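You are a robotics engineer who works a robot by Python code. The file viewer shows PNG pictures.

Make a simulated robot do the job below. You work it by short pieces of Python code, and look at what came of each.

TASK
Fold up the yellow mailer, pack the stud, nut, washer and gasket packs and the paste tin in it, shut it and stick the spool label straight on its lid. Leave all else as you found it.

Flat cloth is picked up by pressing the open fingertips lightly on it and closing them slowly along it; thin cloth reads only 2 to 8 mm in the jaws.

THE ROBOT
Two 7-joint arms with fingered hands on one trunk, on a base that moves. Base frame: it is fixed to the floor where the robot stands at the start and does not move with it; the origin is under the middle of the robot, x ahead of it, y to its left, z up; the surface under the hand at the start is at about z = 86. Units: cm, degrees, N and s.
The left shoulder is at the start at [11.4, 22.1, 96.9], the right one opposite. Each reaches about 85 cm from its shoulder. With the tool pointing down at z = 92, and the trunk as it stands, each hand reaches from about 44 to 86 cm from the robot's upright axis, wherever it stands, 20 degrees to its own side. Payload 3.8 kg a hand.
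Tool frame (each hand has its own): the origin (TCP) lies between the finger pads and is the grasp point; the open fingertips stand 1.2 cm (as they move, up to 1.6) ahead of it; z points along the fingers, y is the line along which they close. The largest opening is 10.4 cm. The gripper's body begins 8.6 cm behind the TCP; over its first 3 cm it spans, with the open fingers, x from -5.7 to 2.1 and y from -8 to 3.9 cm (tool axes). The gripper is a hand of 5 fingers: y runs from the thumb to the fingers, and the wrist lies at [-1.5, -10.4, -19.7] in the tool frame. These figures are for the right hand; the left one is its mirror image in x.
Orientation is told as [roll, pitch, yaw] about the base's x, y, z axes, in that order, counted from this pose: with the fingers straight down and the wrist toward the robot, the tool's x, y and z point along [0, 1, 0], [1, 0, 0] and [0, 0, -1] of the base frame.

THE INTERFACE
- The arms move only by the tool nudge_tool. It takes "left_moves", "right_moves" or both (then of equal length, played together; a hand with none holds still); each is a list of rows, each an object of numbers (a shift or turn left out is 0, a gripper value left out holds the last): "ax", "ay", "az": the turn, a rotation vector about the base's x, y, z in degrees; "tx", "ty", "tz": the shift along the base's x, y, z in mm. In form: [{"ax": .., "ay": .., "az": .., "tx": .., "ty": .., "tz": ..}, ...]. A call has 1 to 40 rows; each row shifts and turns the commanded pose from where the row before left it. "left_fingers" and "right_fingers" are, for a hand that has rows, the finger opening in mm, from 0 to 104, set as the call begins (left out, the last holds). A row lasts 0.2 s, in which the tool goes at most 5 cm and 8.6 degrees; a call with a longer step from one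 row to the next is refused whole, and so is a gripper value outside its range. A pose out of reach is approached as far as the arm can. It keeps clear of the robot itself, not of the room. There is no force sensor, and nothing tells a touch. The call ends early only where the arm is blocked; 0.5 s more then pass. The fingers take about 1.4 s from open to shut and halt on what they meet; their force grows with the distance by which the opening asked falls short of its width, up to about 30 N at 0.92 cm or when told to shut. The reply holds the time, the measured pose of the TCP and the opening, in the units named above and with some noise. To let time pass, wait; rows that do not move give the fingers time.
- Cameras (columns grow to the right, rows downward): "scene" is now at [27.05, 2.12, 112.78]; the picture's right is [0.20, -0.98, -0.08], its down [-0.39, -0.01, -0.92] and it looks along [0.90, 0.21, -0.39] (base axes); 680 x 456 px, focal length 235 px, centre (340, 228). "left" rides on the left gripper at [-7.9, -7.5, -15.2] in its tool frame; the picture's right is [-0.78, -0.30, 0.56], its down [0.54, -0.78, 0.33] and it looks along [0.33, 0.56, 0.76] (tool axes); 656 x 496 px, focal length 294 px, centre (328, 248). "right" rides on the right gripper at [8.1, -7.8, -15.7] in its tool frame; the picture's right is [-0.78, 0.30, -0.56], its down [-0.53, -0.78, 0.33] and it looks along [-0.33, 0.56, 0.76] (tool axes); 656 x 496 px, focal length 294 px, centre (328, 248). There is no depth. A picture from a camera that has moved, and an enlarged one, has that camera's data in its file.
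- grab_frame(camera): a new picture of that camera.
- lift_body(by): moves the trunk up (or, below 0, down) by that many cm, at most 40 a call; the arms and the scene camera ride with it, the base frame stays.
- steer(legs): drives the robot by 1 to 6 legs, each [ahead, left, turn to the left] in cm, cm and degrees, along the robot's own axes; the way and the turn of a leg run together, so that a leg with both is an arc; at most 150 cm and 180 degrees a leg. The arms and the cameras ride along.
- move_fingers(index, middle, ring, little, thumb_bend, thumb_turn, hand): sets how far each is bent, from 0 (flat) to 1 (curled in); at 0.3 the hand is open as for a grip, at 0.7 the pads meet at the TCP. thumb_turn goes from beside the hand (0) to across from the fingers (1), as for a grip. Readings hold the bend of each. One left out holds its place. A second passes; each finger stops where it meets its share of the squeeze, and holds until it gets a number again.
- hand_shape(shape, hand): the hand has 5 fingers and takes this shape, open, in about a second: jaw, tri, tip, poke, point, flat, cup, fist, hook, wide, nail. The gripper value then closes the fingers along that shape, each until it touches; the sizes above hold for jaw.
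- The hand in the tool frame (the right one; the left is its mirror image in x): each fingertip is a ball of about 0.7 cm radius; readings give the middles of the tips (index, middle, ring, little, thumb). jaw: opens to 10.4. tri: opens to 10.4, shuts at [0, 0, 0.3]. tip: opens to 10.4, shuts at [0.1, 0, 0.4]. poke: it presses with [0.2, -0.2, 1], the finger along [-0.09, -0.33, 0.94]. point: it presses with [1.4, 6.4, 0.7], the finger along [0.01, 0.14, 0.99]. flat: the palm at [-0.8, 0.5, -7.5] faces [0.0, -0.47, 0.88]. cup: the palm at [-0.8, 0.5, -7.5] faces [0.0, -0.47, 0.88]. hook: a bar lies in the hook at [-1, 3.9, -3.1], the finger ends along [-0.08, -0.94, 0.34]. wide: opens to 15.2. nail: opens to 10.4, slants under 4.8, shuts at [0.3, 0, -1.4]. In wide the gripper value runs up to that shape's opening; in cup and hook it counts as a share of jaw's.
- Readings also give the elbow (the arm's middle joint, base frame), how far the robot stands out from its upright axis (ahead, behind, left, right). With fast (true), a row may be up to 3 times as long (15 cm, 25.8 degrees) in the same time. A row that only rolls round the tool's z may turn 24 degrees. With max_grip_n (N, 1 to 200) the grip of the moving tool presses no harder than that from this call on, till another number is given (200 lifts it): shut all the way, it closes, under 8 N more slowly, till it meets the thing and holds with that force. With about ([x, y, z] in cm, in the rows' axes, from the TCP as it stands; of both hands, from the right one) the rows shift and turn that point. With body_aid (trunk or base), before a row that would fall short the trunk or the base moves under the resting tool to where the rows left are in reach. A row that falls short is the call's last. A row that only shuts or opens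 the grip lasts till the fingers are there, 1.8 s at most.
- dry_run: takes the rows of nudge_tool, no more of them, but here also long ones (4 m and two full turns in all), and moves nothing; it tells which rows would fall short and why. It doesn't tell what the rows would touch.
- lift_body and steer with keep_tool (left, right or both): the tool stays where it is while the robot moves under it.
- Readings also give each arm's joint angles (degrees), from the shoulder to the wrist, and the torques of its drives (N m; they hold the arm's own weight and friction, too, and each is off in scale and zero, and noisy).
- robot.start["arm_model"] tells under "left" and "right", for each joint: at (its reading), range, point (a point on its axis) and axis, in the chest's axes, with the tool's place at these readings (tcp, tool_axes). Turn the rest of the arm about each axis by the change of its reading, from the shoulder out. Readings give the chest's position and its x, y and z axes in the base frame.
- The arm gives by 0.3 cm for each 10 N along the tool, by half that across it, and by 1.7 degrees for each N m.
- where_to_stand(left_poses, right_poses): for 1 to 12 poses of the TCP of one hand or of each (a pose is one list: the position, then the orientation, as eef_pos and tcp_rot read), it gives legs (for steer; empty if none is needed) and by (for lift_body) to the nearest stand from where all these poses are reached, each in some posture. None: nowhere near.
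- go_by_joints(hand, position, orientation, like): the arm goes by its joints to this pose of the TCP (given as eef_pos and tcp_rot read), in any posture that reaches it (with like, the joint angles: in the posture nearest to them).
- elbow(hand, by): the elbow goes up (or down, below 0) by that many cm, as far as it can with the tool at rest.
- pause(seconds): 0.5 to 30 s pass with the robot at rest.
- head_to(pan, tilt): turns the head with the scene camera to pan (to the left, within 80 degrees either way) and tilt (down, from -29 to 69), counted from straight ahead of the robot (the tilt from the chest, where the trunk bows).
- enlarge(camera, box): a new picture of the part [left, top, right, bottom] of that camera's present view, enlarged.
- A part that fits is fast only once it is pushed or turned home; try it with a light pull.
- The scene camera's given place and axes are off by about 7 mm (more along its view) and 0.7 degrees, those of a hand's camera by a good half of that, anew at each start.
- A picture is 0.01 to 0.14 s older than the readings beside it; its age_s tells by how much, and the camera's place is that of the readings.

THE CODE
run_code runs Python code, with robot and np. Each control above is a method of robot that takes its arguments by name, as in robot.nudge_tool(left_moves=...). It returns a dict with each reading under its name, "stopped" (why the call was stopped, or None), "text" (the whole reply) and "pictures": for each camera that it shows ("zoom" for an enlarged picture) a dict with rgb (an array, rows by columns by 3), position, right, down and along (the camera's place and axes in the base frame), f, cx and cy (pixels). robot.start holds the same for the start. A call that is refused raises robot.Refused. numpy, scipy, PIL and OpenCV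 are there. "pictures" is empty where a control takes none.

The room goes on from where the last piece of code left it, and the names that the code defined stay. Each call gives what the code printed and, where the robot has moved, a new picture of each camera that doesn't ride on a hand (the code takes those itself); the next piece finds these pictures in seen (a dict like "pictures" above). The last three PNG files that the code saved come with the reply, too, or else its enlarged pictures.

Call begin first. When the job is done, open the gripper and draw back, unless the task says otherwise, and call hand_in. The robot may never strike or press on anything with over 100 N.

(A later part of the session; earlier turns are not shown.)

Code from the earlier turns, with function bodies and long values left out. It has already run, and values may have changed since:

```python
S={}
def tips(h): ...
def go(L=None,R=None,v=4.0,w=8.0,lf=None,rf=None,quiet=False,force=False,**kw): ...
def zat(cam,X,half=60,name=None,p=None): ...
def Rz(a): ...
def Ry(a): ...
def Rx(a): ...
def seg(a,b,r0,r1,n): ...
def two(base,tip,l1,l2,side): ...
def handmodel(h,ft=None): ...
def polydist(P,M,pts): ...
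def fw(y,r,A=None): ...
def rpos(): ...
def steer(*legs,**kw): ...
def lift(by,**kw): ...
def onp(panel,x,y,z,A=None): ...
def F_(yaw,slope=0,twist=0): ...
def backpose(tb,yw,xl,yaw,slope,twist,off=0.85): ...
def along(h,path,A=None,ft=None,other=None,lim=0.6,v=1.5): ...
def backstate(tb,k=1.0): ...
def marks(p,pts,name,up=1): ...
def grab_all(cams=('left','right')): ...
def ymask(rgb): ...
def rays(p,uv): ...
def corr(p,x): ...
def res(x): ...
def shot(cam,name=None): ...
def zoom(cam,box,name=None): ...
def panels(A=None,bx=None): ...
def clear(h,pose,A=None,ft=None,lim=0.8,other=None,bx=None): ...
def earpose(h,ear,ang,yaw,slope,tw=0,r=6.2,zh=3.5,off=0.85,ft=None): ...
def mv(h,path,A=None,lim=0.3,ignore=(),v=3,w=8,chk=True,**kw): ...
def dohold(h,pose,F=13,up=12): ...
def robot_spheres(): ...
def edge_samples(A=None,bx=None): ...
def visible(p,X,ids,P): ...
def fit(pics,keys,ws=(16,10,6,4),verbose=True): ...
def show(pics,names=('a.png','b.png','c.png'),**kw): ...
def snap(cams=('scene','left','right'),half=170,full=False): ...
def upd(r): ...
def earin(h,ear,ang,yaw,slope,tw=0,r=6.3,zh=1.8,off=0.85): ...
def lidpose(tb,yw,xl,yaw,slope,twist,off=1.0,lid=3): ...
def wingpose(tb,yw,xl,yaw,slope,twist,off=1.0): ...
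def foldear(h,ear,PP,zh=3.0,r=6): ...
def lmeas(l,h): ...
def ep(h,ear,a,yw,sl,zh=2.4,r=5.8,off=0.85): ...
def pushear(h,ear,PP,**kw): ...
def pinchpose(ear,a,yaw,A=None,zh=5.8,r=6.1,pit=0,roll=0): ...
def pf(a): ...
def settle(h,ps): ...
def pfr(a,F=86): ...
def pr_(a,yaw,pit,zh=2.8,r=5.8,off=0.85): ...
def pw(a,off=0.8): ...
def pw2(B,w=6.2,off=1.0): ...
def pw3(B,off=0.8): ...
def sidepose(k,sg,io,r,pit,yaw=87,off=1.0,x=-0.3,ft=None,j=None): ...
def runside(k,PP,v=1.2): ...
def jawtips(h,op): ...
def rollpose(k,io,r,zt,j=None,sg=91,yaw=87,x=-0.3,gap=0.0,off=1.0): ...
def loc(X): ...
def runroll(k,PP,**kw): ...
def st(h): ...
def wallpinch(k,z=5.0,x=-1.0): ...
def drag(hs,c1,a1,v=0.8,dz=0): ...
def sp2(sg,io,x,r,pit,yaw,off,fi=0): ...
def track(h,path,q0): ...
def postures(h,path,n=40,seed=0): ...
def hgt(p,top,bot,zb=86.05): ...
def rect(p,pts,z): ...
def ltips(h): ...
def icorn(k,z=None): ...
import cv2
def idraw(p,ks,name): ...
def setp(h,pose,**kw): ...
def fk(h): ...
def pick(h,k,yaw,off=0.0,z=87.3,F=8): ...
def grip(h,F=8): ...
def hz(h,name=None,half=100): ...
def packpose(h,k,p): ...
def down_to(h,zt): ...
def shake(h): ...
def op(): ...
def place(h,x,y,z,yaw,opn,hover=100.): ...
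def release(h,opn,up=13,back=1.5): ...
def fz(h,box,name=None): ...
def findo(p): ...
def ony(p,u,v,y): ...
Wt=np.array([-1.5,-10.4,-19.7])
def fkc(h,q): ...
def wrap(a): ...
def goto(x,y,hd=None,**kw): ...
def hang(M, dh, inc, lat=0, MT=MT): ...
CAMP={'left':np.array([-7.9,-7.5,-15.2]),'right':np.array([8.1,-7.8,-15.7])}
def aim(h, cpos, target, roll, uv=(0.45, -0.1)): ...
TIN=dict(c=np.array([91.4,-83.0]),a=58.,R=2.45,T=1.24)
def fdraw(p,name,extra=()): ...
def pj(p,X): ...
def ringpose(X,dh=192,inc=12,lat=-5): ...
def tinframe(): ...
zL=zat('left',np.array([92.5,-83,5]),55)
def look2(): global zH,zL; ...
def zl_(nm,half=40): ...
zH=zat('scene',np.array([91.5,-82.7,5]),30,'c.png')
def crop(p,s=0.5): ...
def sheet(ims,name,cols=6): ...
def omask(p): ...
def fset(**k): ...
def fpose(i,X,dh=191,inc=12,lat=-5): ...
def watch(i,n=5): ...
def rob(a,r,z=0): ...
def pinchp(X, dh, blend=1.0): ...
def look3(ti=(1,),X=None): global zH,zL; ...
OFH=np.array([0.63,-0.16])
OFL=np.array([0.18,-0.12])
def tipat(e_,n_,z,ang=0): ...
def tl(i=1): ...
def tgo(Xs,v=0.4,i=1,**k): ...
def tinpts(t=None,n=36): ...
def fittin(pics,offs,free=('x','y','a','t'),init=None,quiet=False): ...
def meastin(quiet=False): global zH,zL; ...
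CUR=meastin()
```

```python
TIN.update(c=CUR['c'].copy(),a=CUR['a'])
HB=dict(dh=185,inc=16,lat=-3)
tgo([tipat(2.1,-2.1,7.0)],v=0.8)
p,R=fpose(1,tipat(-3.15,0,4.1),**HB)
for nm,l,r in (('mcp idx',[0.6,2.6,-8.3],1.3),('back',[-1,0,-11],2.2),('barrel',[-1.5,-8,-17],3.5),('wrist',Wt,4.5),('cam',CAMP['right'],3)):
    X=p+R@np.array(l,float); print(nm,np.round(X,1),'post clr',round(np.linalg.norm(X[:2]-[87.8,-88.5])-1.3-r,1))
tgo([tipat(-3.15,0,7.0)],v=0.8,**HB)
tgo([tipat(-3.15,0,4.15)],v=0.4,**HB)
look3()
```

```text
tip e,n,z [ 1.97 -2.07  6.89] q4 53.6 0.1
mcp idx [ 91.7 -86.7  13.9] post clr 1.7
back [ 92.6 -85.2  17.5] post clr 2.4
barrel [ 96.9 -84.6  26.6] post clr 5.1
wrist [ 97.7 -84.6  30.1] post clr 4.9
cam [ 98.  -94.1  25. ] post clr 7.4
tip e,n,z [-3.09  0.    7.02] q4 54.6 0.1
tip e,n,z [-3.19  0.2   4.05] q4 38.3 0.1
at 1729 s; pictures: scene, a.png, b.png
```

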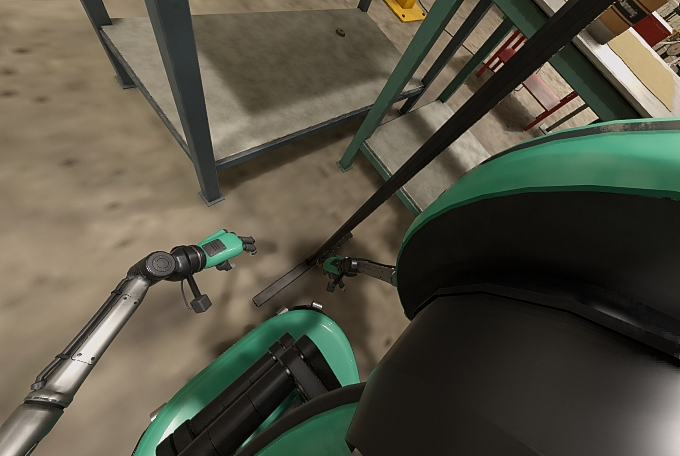

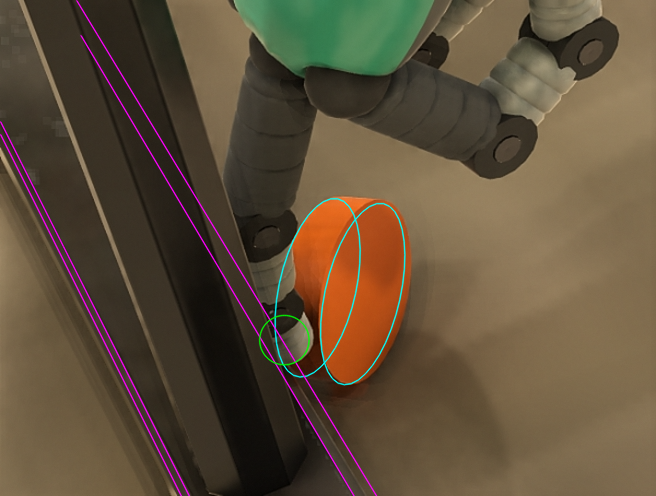

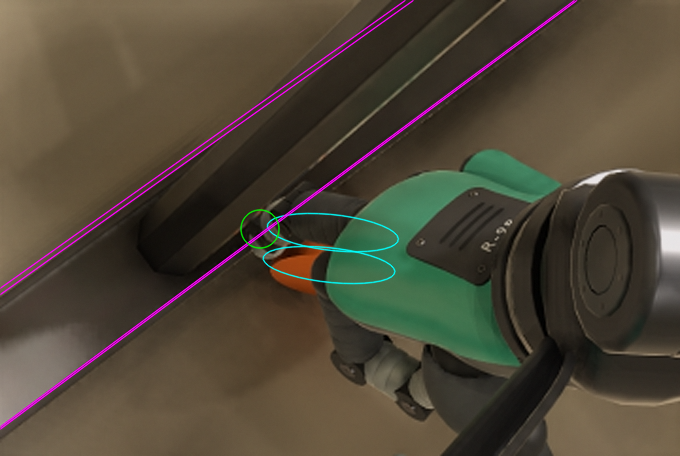

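```python
tgo([tipat(-2.75,-0.1,4.15),tipat(-1.75,-0.1,4.68),tipat(-0.5,-0.1,5.22)],v=0.15,**HB)
zat('left',np.r_[TIN['c'],4],50,'c.png')
tgo([tipat(-0.9,0,7.3)],v=0.5,**HB)
tgo([tipat(3,5,7.5)],v=1.2)
CUR=dict(CUR,c=tipat(1.2,0,0)[:2]); CUR=meastin()
TIN.update(c=CUR['c'].copy(),a=CUR['a']); fdraw(zL,'a.png',tips('right')[[1]]); fdraw(zH,'b.png',tips('right')[[1]])
```

```text
tip e,n,z [-0.58 -0.05  5.08] q4 41.4 0.1
tip e,n,z [-0.87 -0.15  7.19] q4 53.3 0.1
tip e,n,z [3.15 4.88 7.42] q4 62.2 0.1
tin [ 92.7  -81.48] 47.3 tilt -2.7 med 0.014
at 1738 s; pictures: scene, c.png, a.png, b.png
```

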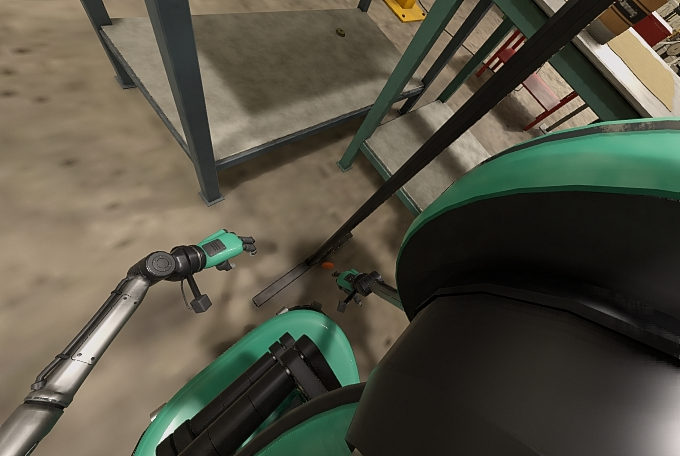

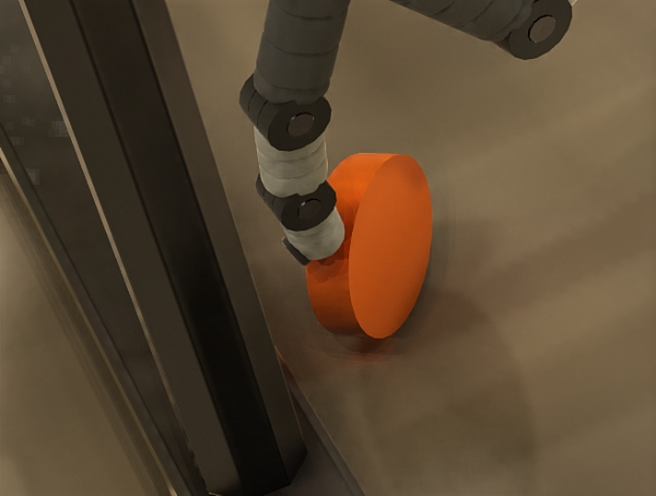

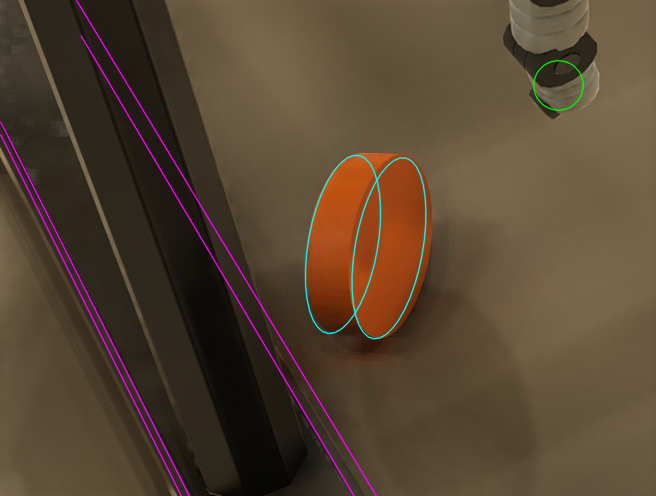

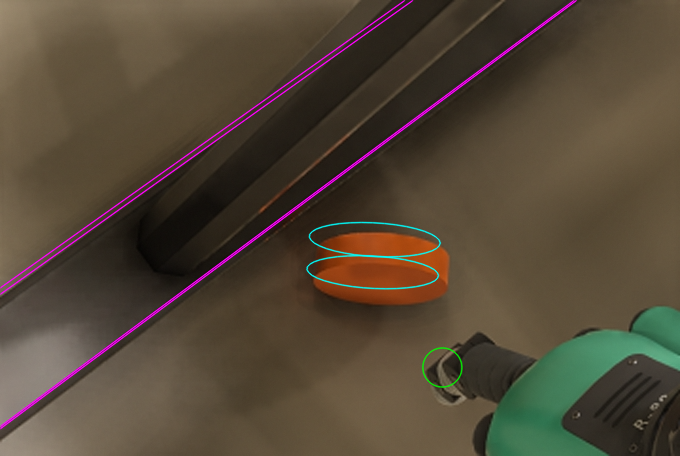

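```python
HS=dict(dh=185,inc=11,lat=-10)
tgo([tipat(-2.1,2.4,7.3)],v=1.0,**HS)
tgo([tipat(-2.1,2.3,1.7)],v=0.5,**HS); CUR=meastin()
for k in range(0,9):
    tgo([tipat(-2.05,1.7,1.65,ang=-5*k)],v=0.1,**HS); CUR=meastin()
    if abs(CUR['t']+2.6)>5.5: break
fdraw(zL,'a.png',tips('right')[[1]]); fdraw(zH,'b.png',tips('right')[[1]])
```

```text
tip e,n,z [-2.   2.4  7.3] q4 62.8 0.1
tip e,n,z [-1.89  2.02  1.7 ] q4 28.4 0.1
tin [ 92.15 -81.12] 59.5 tilt 2.2 med 0.151
tip e,n,z [-1.97  1.6   1.62] q4 25.6 0.1
tin [ 91.77 -80.78] 59.7 tilt 9.4 med 0.162
at 1745 s; pictures: scene, a.png, b.png
```

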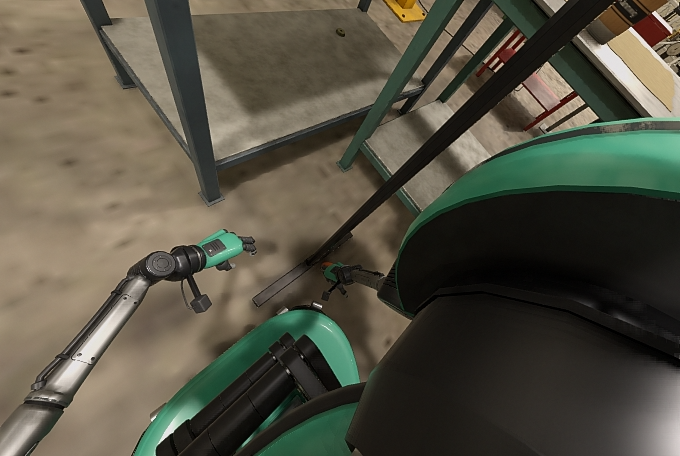

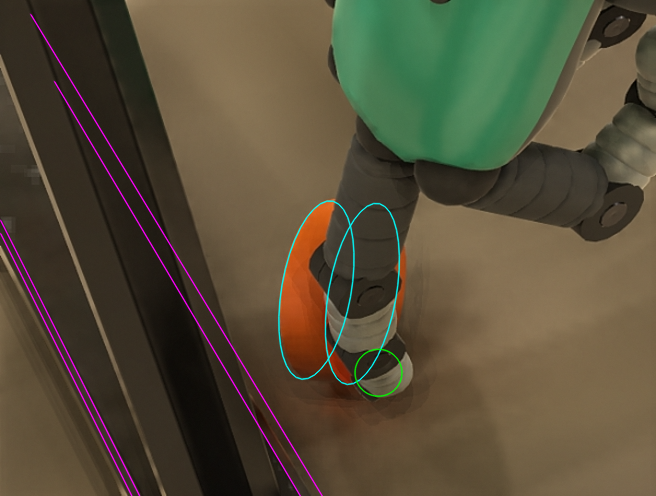

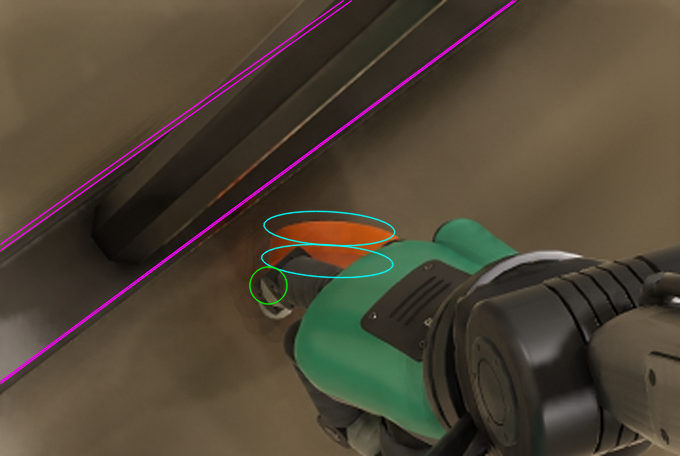

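```python
def omask(p):
    im=cv2.GaussianBlur(p['rgb'],(5,5),0).astype(float)+1; r,g,b=im[...,0],im[...,1],im[...,2]
    m=((r>70)&(g/r<0.56)&(b/r<0.27)).astype(np.uint8)
    m=cv2.morphologyEx(m,cv2.MORPH_OPEN,np.ones((7,7),np.uint8))
    cs,_=cv2.findContours(m,cv2.RETR_EXTERNAL,cv2.CHAIN_APPROX_NONE); cs=[c for c in cs if cv2.contourArea(c)>150]
    if not cs: return np.zeros((0,2))
    P=np.vstack([c[:,0,:] for c in cs]).astype(np.float32); H=cv2.convexHull(P)
    keep=np.array([cv2.pointPolygonTest(H,(float(u),float(v)),True)<1.6 for u,v in P])
    return P[keep].astype(float)
def fittin(pics,offs,free=('x','y','a','t'),init=None,quiet=False,s0=0.25):
    T0=dict(init or TIN); T0.setdefault('t',0.); CS=[omask(p)[::3] for p in pics]
    def mk(v):
        t=dict(T0); d=dict(zip(free,v)); t['c']=np.array([d.get('x',T0['c'][0]),d.get('y',T0['c'][1])]); t['a']=d.get('a',T0['a']); t['t']=d.get('t',T0['t']); return t
    def res(v):
        t=mk(v); X=np.vstack(tinpts(t,48)); out=[]
        for p,C,o in zip(pics,CS,offs):
            H=cv2.convexHull(pj(p,X+np.r_[o,0]).astype(np.float32)); s=np.linalg.norm(np.r_[t['c'],2.4]-p['position'])/p['f']
            out+=[cv2.pointPolygonTest(H,(float(u),float(w)),True)*s for u,w in C]
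        return np.array(out)
    v=np.array([{'x':T0['c'][0],'y':T0['c'][1],'a':T0['a'],'t':T0['t']}[k] for k in free],float)
    st=np.array([0.02 if k in 'xy' else 0.3 for k in free])
    for sc in np.r_[np.geomspace(s0,0.04,10),[0.04]*6]:
        r=res(v); J=np.array([(res(v+d)-res(v-d))/2 for d in np.diag(st)]).T
        w=1/(1+(r/sc)**2)**2; w[r<0]=np.maximum(w[r<0],0.15)
        v=v-st*np.linalg.solve(J.T@(J*w[:,None])+2e-4*np.eye(len(v)),J.T@(w*r))
    t=mk(v); r=res(v)
    if not quiet: print('tin',np.round(t['c'],2),round(t['a'],1),'tilt',round(t['t'],1),'med',round(np.median(np.abs(r)),3),len(r))
    return t
CUR=dict(TIN,t=-2.6); CUR=meastin()
for k in range(1,5):
    tgo([tipat(-2.05,1.65,1.65,ang=-5*k)],v=0.1,**HS); CUR=meastin()
    if abs(CUR['t']+2.6)>5.5: break
fdraw(zL,'a.png',tips('right')[[1]]); fdraw(zH,'b.png',tips('right')[[1]])
```

```text
tin [ 92.78 -81.49] 45.3 tilt -3.2 med 0.015 144
tip e,n,z [-2.03  1.3   1.7 ] q4 25.8 0.1
tin [ 92.63 -81.47] 46.3 tilt -1.9 med 0.016 167
tip e,n,z [-2.18  1.07  1.46] q4 24.3 0.1
tin [ 92.58 -81.45] 41.3 tilt -1.6 med 0.018 166
tip e,n,z [-2.28  0.88  1.48] q4 24.2 0.1
tin [ 92.51 -81.59] 38.4 tilt -3.1 med 0.015 143
tip e,n,z [-2.43  0.7   1.51] q4 23.2 0.1
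tin [ 92.48 -81.56] 36.1 tilt -2.9 med 0.018 146
at 1751 s; pictures: scene, a.png, b.png
```

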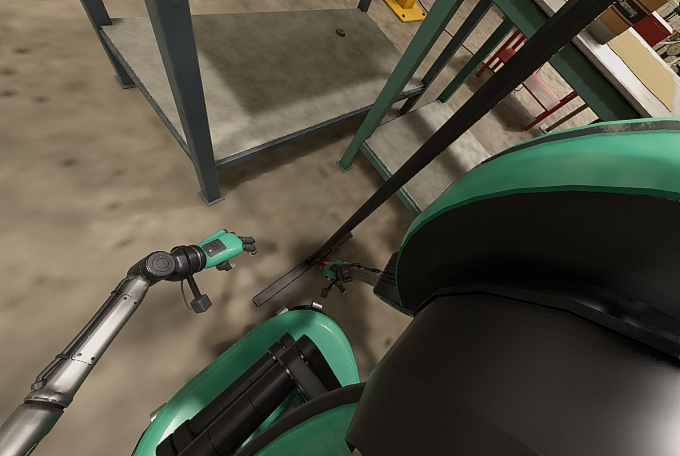

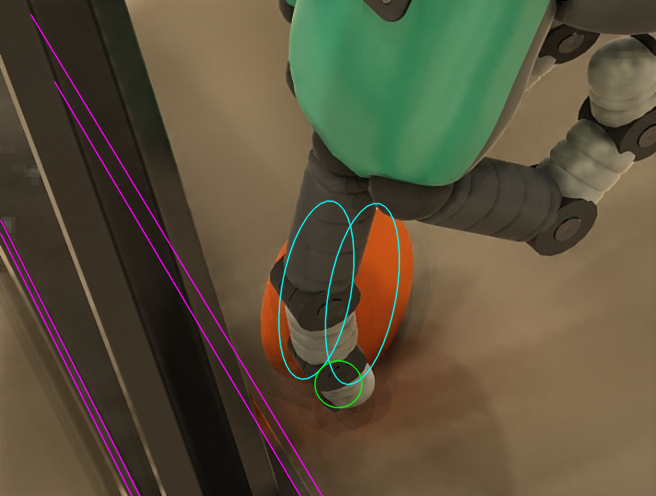

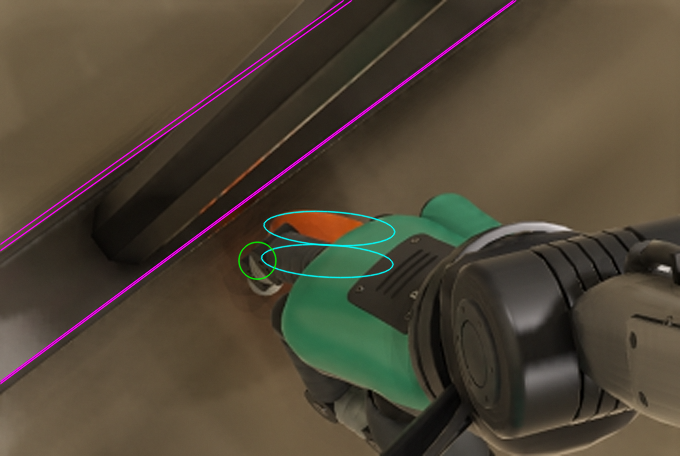

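```python
def upT(): TIN.update(c=CUR['c'].copy(),a=CUR['a'])
upT(); print(tl())
for k in range(8):
    X=tipat(-2.0,1.3,1.6,ang=-7)
    if X[0]<90.45: print('near foot',X); break
    tgo([X],v=0.1,**HS); CUR=meastin(); upT()
    if abs(CUR['t']+2.6)>5.5 or CUR['a']<3: break
fdraw(zL,'a.png',tips('right')[[1]]); fdraw(zH,'b.png',tips('right')[[1]])
```

```text
[-2.03  1.21  1.51]
tip e,n,z [-2.01  0.73  1.51] q4 21.2 0.1
tin [ 92.39 -81.49] 28.3 tilt -2.8 med 0.02 135
tip e,n,z [-2.17  0.69  1.49] q4 19.3 0.1
tin [ 92.31 -81.39] 20.2 tilt -3.0 med 0.025 127
tip e,n,z [-2.16  0.91  1.54] q4 19.4 0.1
tin [ 92.18 -81.35] 12.1 tilt -2.9 med 0.083 148
near foot [ 90.31 -82.82   1.6 ]
at 1756 s; pictures: scene, a.png, b.png
```

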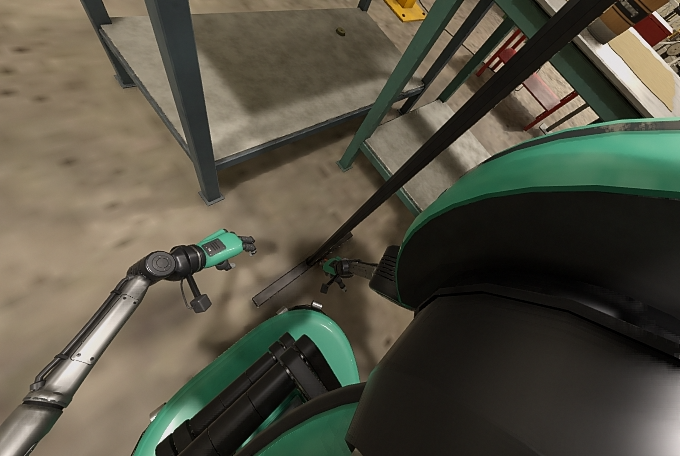

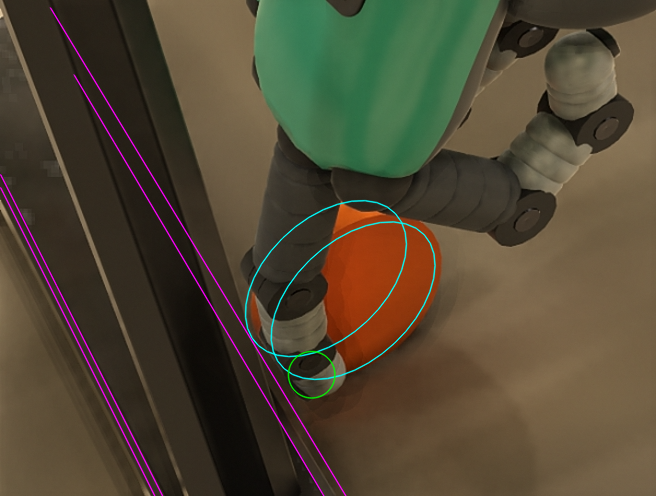

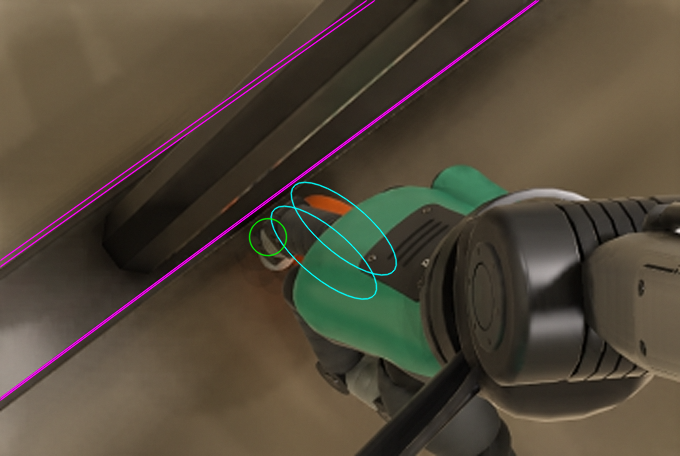

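```python
def away(z=7.4):
    tgo([tipat(3.5,4.5,z)],v=1.2,**HS)
def stroke(phi0=30,phi1=62,H=None):
    H=H or HB; Rr=3.15
    s,cn=np.sin(np.radians(phi0)),np.cos(np.radians(phi0))
    tgo([tipat(-Rr*cn-0.55,0,7.0)],v=1.2,**H)
    tgo([tipat(-Rr*cn-0.5,0,2.45+Rr*s+0.1)],v=0.6,**H)
    err=tl()[1]; pts=[]
    for ph in np.radians(np.linspace(phi0,phi1,5)):
        adv=0.85*Rr*(ph-np.radians(phi0)); pts.append(tipat(adv-Rr*np.cos(ph),-0.6*err,2.45+Rr*np.sin(ph)+0.1))
    tgo(pts,v=0.2,**H)
    tgo([tipat(adv-Rr*np.cos(ph)-0.4,0,7.2)],v=0.6,**H)
    return adv
def remeas(adv=0):
    global CUR
    CUR=dict(CUR,c=tipat(adv,0,0)[:2]); upT(); away(); 
    CUR=meastin(); upT(); fdraw(zL,'a.png',tips('right')[[1]]); fdraw(zH,'b.png',tips('right')[[1]])
tgo([tipat(-1.8,2.3,1.9)],v=0.2,**HS); tgo([tipat(-1.2,2.8,7.2)],v=0.7,**HS)
remeas()
assert abs(CUR['t']+2.6)<3
adv=stroke(30,62); remeas(adv+0.3)
```

```text
tip e,n,z [-1.74  2.04  1.9 ] q4 27.7 0.1
tip e,n,z [-1.16  2.45  7.14] q4 61.4 0.1
tip e,n,z [3.44 4.32 7.45] q4 63.2 0.1
tin [ 92.18 -81.31] 11.7 tilt -1.9 med 0.016 270
tip e,n,z [-3.28 -0.3   6.86] q4 47.9 0.1
tip e,n,z [-3.41 -0.36  3.89] q4 25.6 0.1
tip e,n,z [ 0.03 -0.07  5.16] q4 37.1 0.1
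tip e,n,z [-0.15 -0.19  6.98] q4 48.3 0.1
tip e,n,z [3.49 4.3  7.23] q4 62.0 0.1
tin [ 94.02 -80.86] 14.8 tilt -2.0 med 0.014 271
at 1775 s; pictures: scene, a.png, b.png
```

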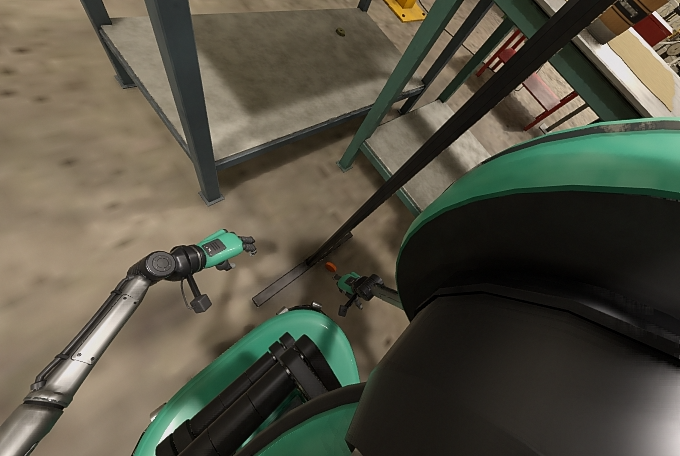

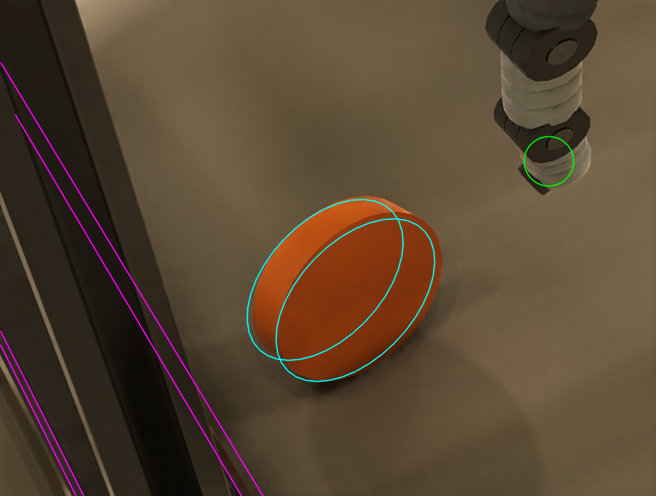

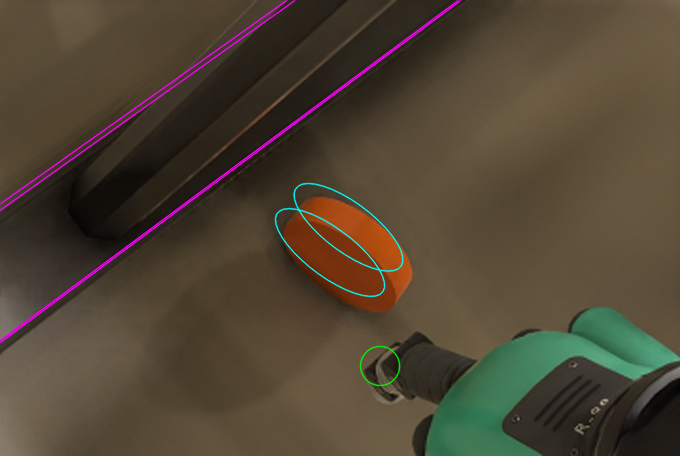

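```python
def spin(target,side,z=1.7,H=None,step=8,T0=-2.2):
    # clockwise turn; side=-1: rear of near face, side=+1: front of far face
    global CUR
    H=H or HS; s=side
    tgo([tipat(2.05*s,-2.4*s,7.2)],v=1.2,**H); tgo([tipat(2.05*s,-2.25*s,z+0.1)],v=0.6,**H)
    tgo([tipat(2.0*s,-1.5*s,z)],v=0.15,**H)
    for k in range(14):
        tgo([tipat(2.0*s,-1.3*s,z,ang=-min(step,TIN['a']-target+1))],v=0.1,**H); CUR=meastin(); upT()
        if abs(CUR['t']-T0)>5: print('TILT'); break
        if CUR['a']<target+2: break
    tgo([tipat(2.0*s,-2.3*s,z+0.3)],v=0.15,**H); tgo([tipat(2.0*s,-2.5*s,7.2)],v=0.7,**H)
spin(-15,-1,z=1.8); remeas()
```

```text
tip e,n,z [-1.85  2.18  6.98] q4 60.1 0.1
tip e,n,z [-2.06  1.98  1.73] q4 26.0 0.1
tip e,n,z [-1.99  1.21  1.78] q4 21.5 0.1
tip e,n,z [-2.15  0.78  1.62] q4 17.8 0.1
tin [ 93.59 -80.89] 6.2 tilt -2.4 med 0.02 133
tip e,n,z [-2.21  0.69  1.72] q4 14.1 0.1
tin [ 93.58 -80.51] -8.4 tilt 0.6 med 0.043 139
tip e,n,z [-2.05  0.84  1.87] q4 11.4 0.1
tin [ 93.58 -80.31] -23.2 tilt 0.8 med 0.028 137
tip e,n,z [-2.03  2.    2.28] q4 22.1 0.1
tip e,n,z [-2.    2.14  7.19] q4 57.8 0.1
tip e,n,z [3.56 4.18 7.42] q4 64.8 0.1
tin [ 93.53 -80.39] -19.2 tilt -0.8 med 0.026 269
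at 1795 s; pictures: scene, a.png, b.png
```

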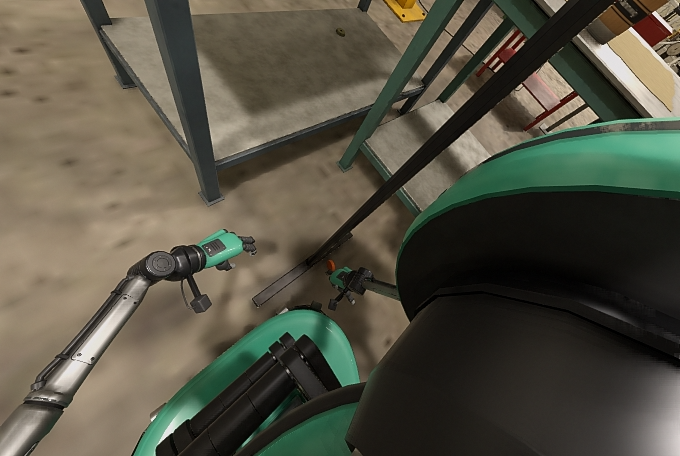

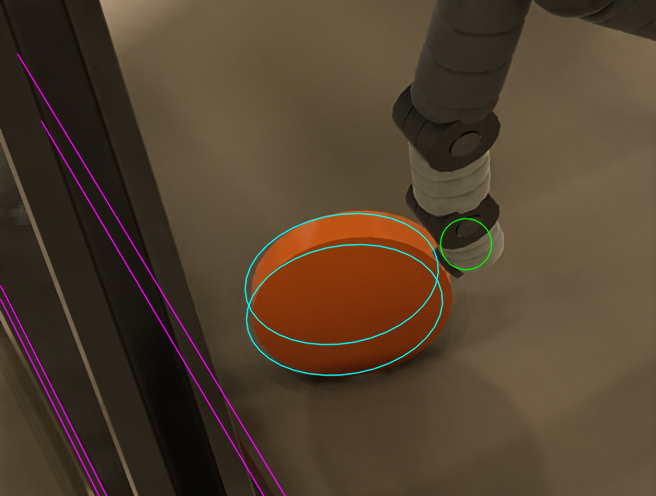

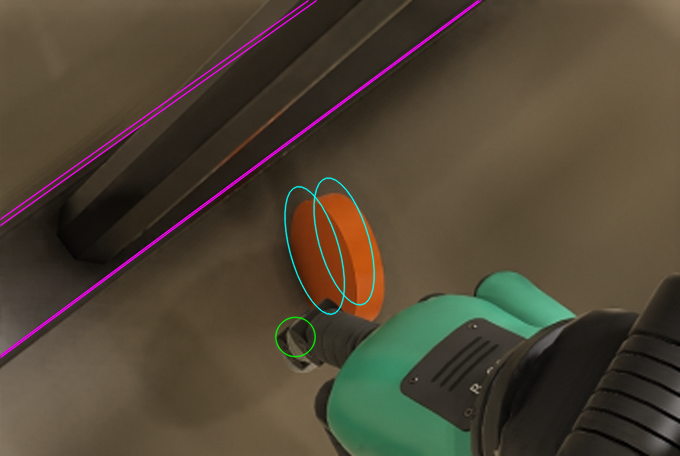

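```python
def away(z=7.4):
    X=np.r_[TIN['c']+[6.5,0.5],z]; tgo([X],v=1.2,**HS)
HB=dict(dh=180,inc=14,lat=-10)
adv=stroke(30,62); remeas(adv+0.3)
assert abs(CUR['t']+1.5)<3.5
adv=stroke(15,62); remeas(adv+0.3)
```

```text
tip e,n,z [-3.21 -0.3   7.02] q4 52.1 0.1
tip e,n,z [-3.17 -0.21  4.22] q4 34.3 0.1
tip e,n,z [ 0.05 -0.16  5.43] q4 46.2 0.1
tip e,n,z [-0.31 -0.23  7.38] q4 55.8 0.1
tip e,n,z [ 5.95 -2.82  7.4 ] q4 55.1 0.1
tin [ 96.23 -81.25] -15.5 tilt -1.6 med 0.016 296
tip e,n,z [-3.46 -0.2   7.06] q4 55.3 0.1
tip e,n,z [-3.42 -0.2   3.53] q4 32.7 0.1
tip e,n,z [ 0.73 -0.01  5.4 ] q4 48.4 0.1
tip e,n,z [ 0.36 -0.25  7.35] q4 57.3 0.1
tip e,n,z [ 6.15 -2.27  7.42] q4 55.2 0.1
tin [ 97.97 -81.69] -12.9 tilt -1.3 med 0.02 299
at 1823 s; pictures: scene, a.png, b.png
```

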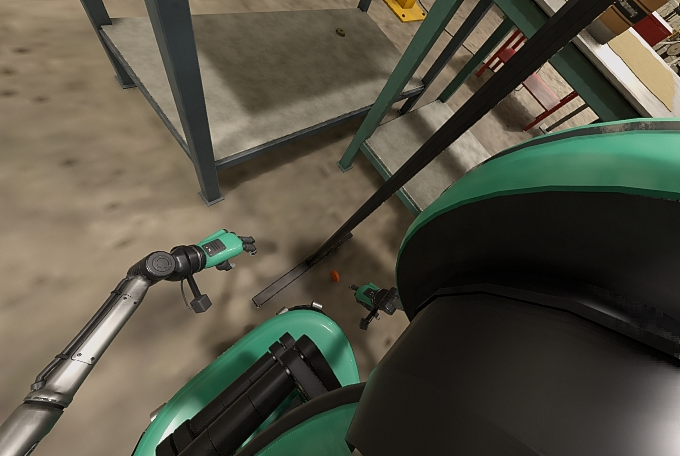

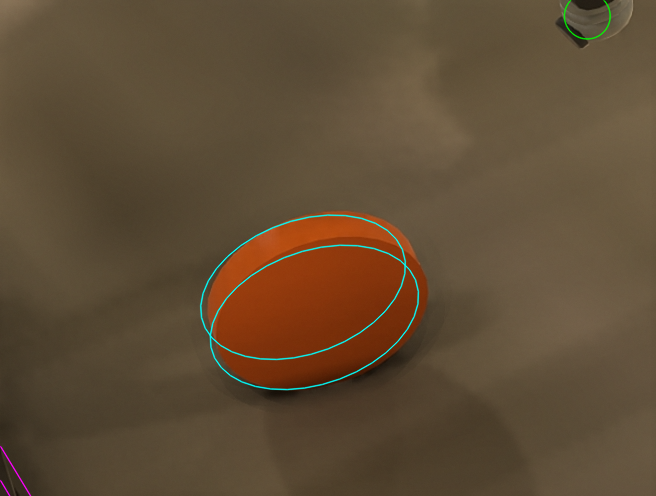

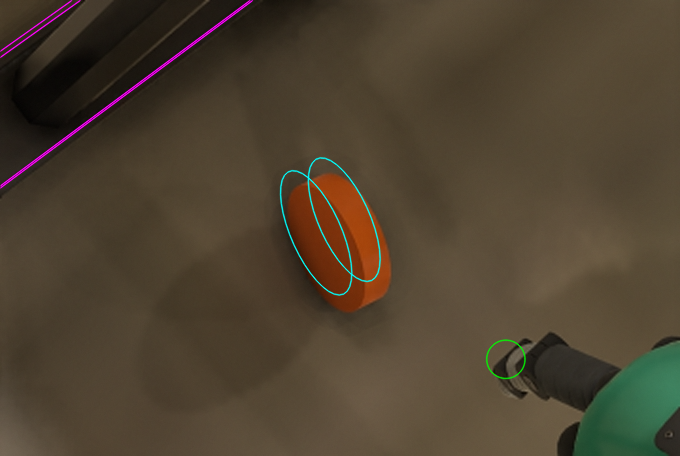

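```python
HS=dict(dh=182,inc=5,lat=-14)
spin(-45,-1,z=1.7,T0=-1,step=7); remeas()
assert abs(CUR['t'])<4
spin(-72,-1,z=1.7,T0=0,step=7); remeas()
```

```text
tip e,n,z [-1.99  2.27  7.03] q4 64.3 0.1
tip e,n,z [-1.91  2.21  1.93] q4 36.0 0.1
tip e,n,z [-2.02  1.45  1.77] q4 33.2 0.1
tip e,n,z [-2.18  1.07  1.71] q4 31.7 0.1
tin [ 98.   -81.44] -21.7 tilt 6.0 med 0.068 143
TILT
tip e,n,z [-1.94  2.26  2.17] q4 36.4 0.1
tip e,n,z [-2.07  2.5   7.13] q4 63.9 0.1
tip e,n,z [ 5.83 -2.88  7.48] q4 61.1 0.1
tin [ 97.96 -81.6 ] -17.8 tilt -1.0 med 0.023 303
tip e,n,z [-2.02  2.43  7.19] q4 64.5 0.1
tip e,n,z [-1.98  2.35  1.9 ] q4 35.3 0.1
tip e,n,z [-2.01  1.61  1.82] q4 33.1 0.1
tip e,n,z [-2.27  1.05  1.66] q4 30.9 0.1
tin [ 98.   -81.41] -25.4 tilt 5.1 med 0.081 149
TILT
tip e,n,z [-2.04  2.34  1.99] q4 35.3 0.1
tip e,n,z [-1.92  2.55  7.21] q4 63.5 0.1
tip e,n,z [ 5.57 -3.27  7.27] q4 60.3 0.1
tin [ 97.96 -81.56] -22.6 tilt -1.2 med 0.025 301
at 1856 s; pictures: scene, a.png, b.png
```

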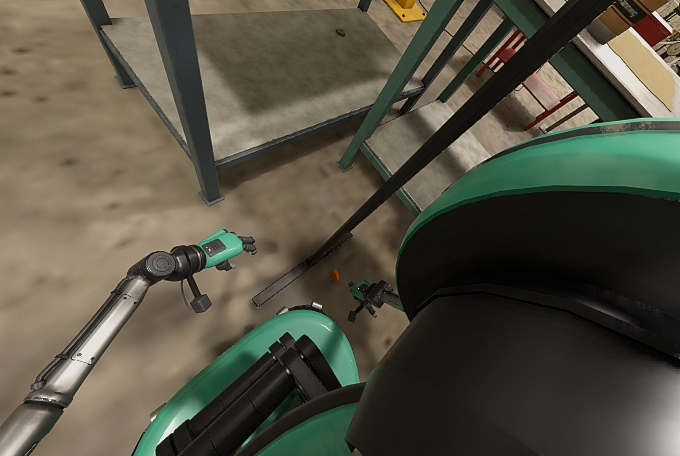

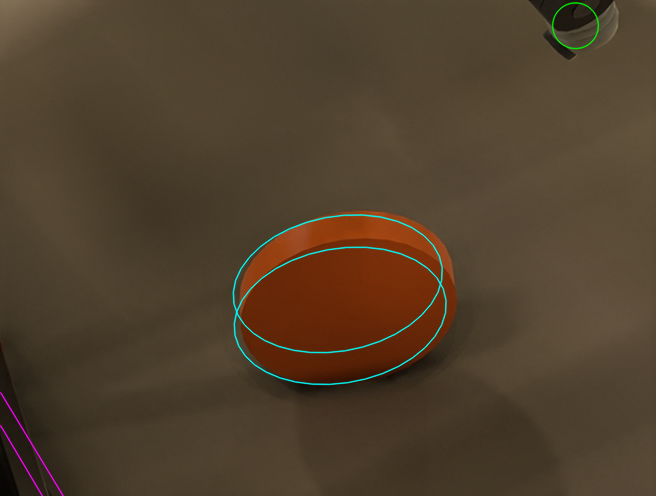

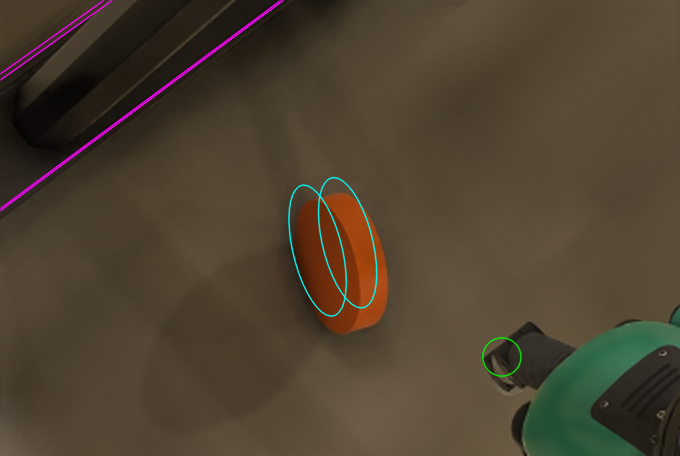

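```python
def spin2(da,z=1.7,H=None,s=-1,sg=1):
    # sg=1 clockwise, -1 anticlockwise; s=-1 rear edge, +1 leading edge
    global CUR
    H=H or HS; m=-s*sg
    tg=lambda X,v: go(R=[fpose(1,x,**H) for x in X],v=v,quiet=True)
    tg([tipat(2.05*s,2.4*m,7.2)],1.2); tg([tipat(2.05*s,2.25*m,z+0.1)],0.6)
    tgo([tipat(1.95*s,1.45*m,z)]+[tipat(1.95*s,(1.3-0.008*a)*m,z,ang=-sg*a) for a in np.linspace(da/3,da,3)],v=0.1,**H)
    zat('left',np.r_[TIN['c'],4],50,'c.png')
    TIN['a']-=sg*da; CUR=dict(CUR,a=TIN['a'])
    tg([tipat(2.0*s,2.3*m,z+0.3)],0.15); tg([tipat(2.0*s,2.5*m,7.2)],0.7)
spin2(20); remeas()
assert abs(CUR['t'])<4
spin2(min(25,CUR['a']+72)); remeas()
```

```text
tip e,n,z [-2.36  0.33  1.73] q4 29.5 0.1
tip e,n,z [ 4.3  -4.7   7.37] q4 61.5 0.1
tin [ 97.99 -81.32] -40.4 tilt -1.1 med 0.026 296
tip e,n,z [-2.26  0.16  1.87] q4 26.8 0.1
tip e,n,z [ 2.23 -5.95  7.43] q4 60.9 0.1
tin [ 98.15 -81.05] -61.7 tilt -1.0 med 0.026 270
at 1889 s; pictures: scene, c.png, a.png, b.png
```

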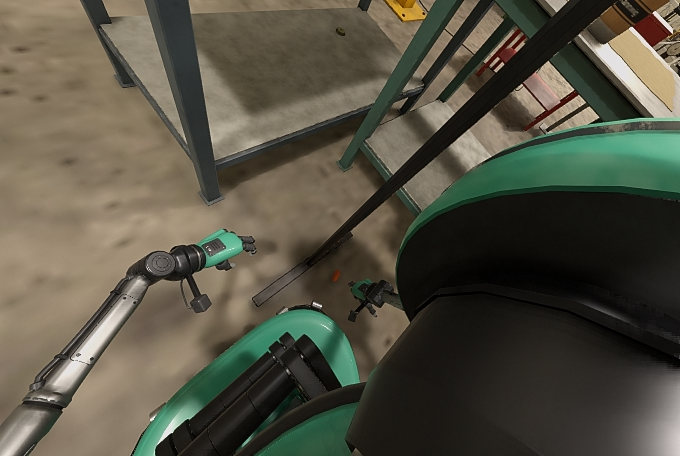

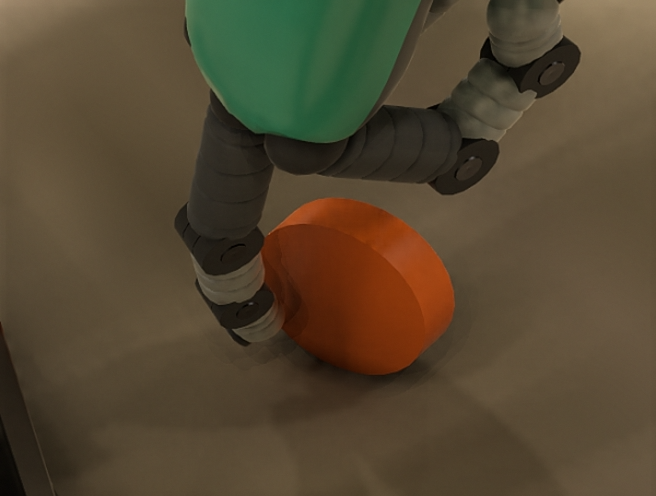

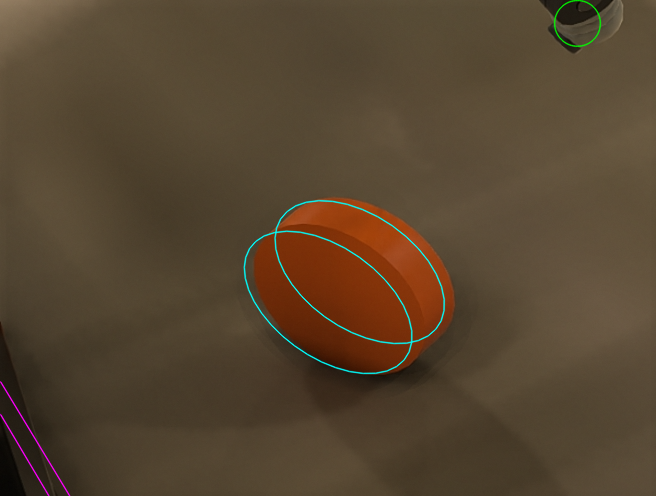

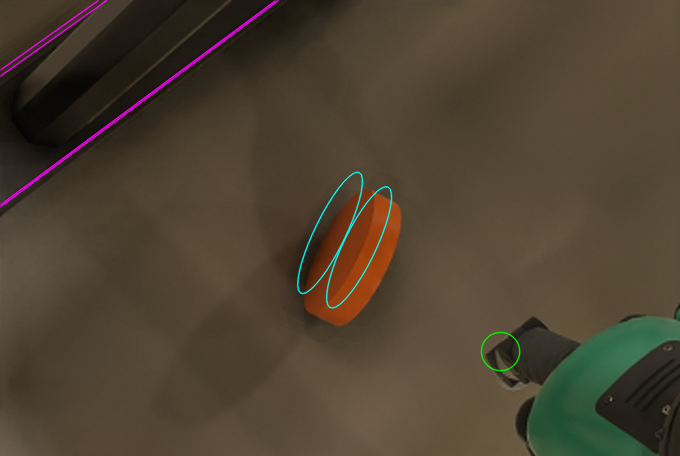

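```python
_p=print
HB=dict(dh=182,inc=6,lat=-14)
spin2(14); remeas()
for k in range(2):
    assert abs(CUR['t'])<4
    adv=stroke(20,64); remeas(adv+0.2)
print(rpos(),S['stands out'])
```

```text
tip e,n,z [-2.17  0.92  1.78] q4 25.0 0.1
tip e,n,z [ 1.13 -6.42  7.43] q4 60.9 0.1
tin [ 98.24 -80.94] -71.1 tilt -1.0 med 0.028 258
tip e,n,z [-3.49  0.18  7.11] q4 56.3 0.1
tip e,n,z [-3.33  0.09  3.66] q4 37.5 0.1
tip e,n,z [ 0.66 -0.09  5.43] q4 55.0 0.1
tip e,n,z [0.42 0.09 7.31] q4 62.2 0.1
tip e,n,z [ 1.8  -6.29  7.32] q4 62.5 0.1
tin [ 99.02 -83.04] -67.9 tilt -1.4 med 0.024 274
tip e,n,z [-3.29  0.14  7.04] q4 59.6 0.1
tip e,n,z [-3.28  0.2   3.74] q4 42.6 0.1
tip e,n,z [0.61 0.01 5.37] q4 57.2 0.1
tip e,n,z [0.47 0.14 7.22] q4 64.8 0.1
tip e,n,z [ 2.12 -6.13  7.59] q4 64.6 0.1
tin [ 99.66 -84.54] -65.8 tilt -1.1 med 0.033 281
(array([ 116.63, -126.09]), -179.4) [48.2, 37.2, 33.1, 44.1]
at 1932 s; pictures: scene, c.png, a.png, b.png
```

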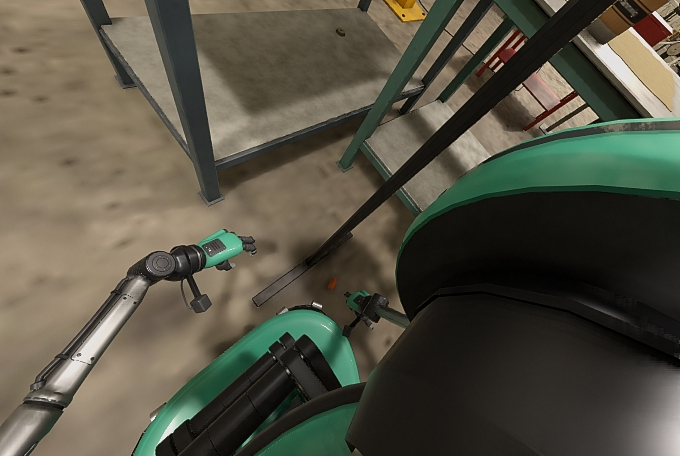

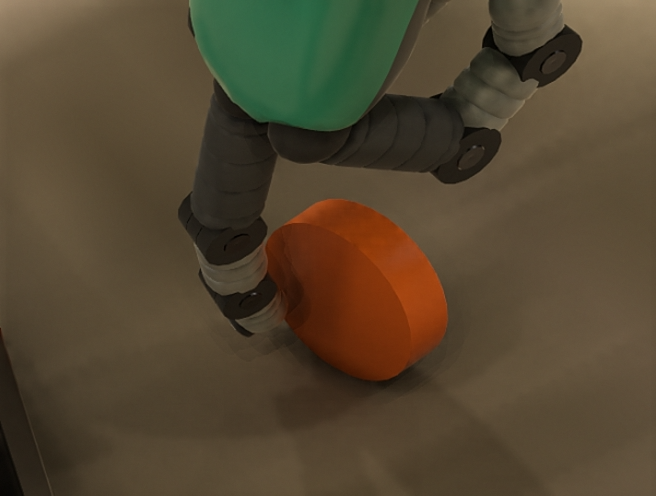

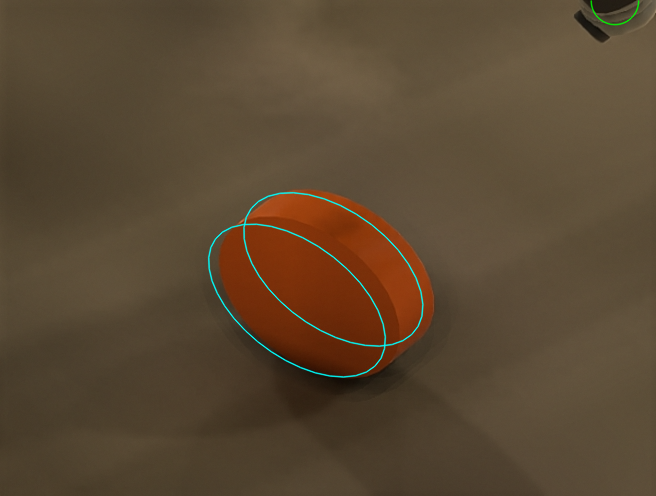

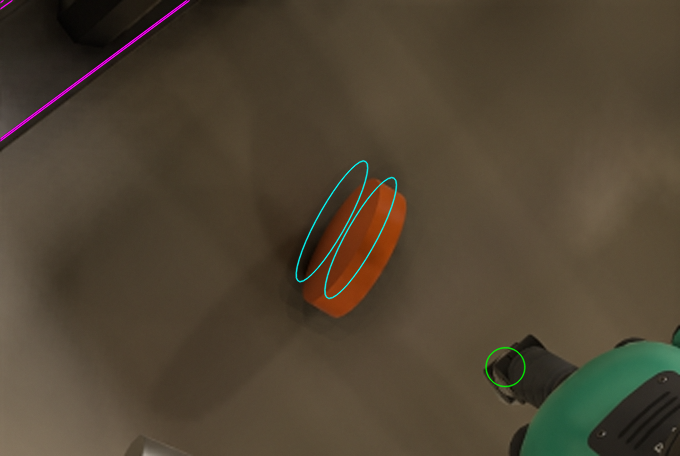

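```python
import io,contextlib
def quietly(f,*a,**k):
    b=io.StringIO()
    try:
        with contextlib.redirect_stdout(b): r=f(*a,**k)
    except Exception: print(b.getvalue()); raise
    for l in b.getvalue().splitlines():
        if l.startswith('tin') or 'DRY' in l: print(l)
    return r
for rnd in range(2):
    c,hd=rpos(); tgt=TIN['c']+np.array([19.0,-45.0])
    goto(*tgt); quietly(remeas)
    for k in range(2 if rnd==0 else 3):
        assert abs(CUR['t'])<4
        adv=quietly(stroke,15,66); quietly(remeas,adv)
print(rpos())
```

```text
None [] (array([ 118.57, -129.81]), -179.3)
tin [ 99.66 -84.4 ] -63.9 tilt -0.5 med 0.048 261
tin [100.94 -87.12] -61.1 tilt -1.5 med 0.045 283
tin [102.25 -89.37] -57.3 tilt -1.8 med 0.029 304
None [] (array([ 121.28, -134.38]), -179.4)
tin [102.07 -89.51] -53.6 tilt -4.6 med 0.095 279
Traceback (most recent call last):
  File "code234", line 14, in <module>
    assert abs(CUR['t'])<4
           ^^^^^^^^^^^^^^^
AssertionError
at 1970 s; pictures: scene, a.png, b.png
```

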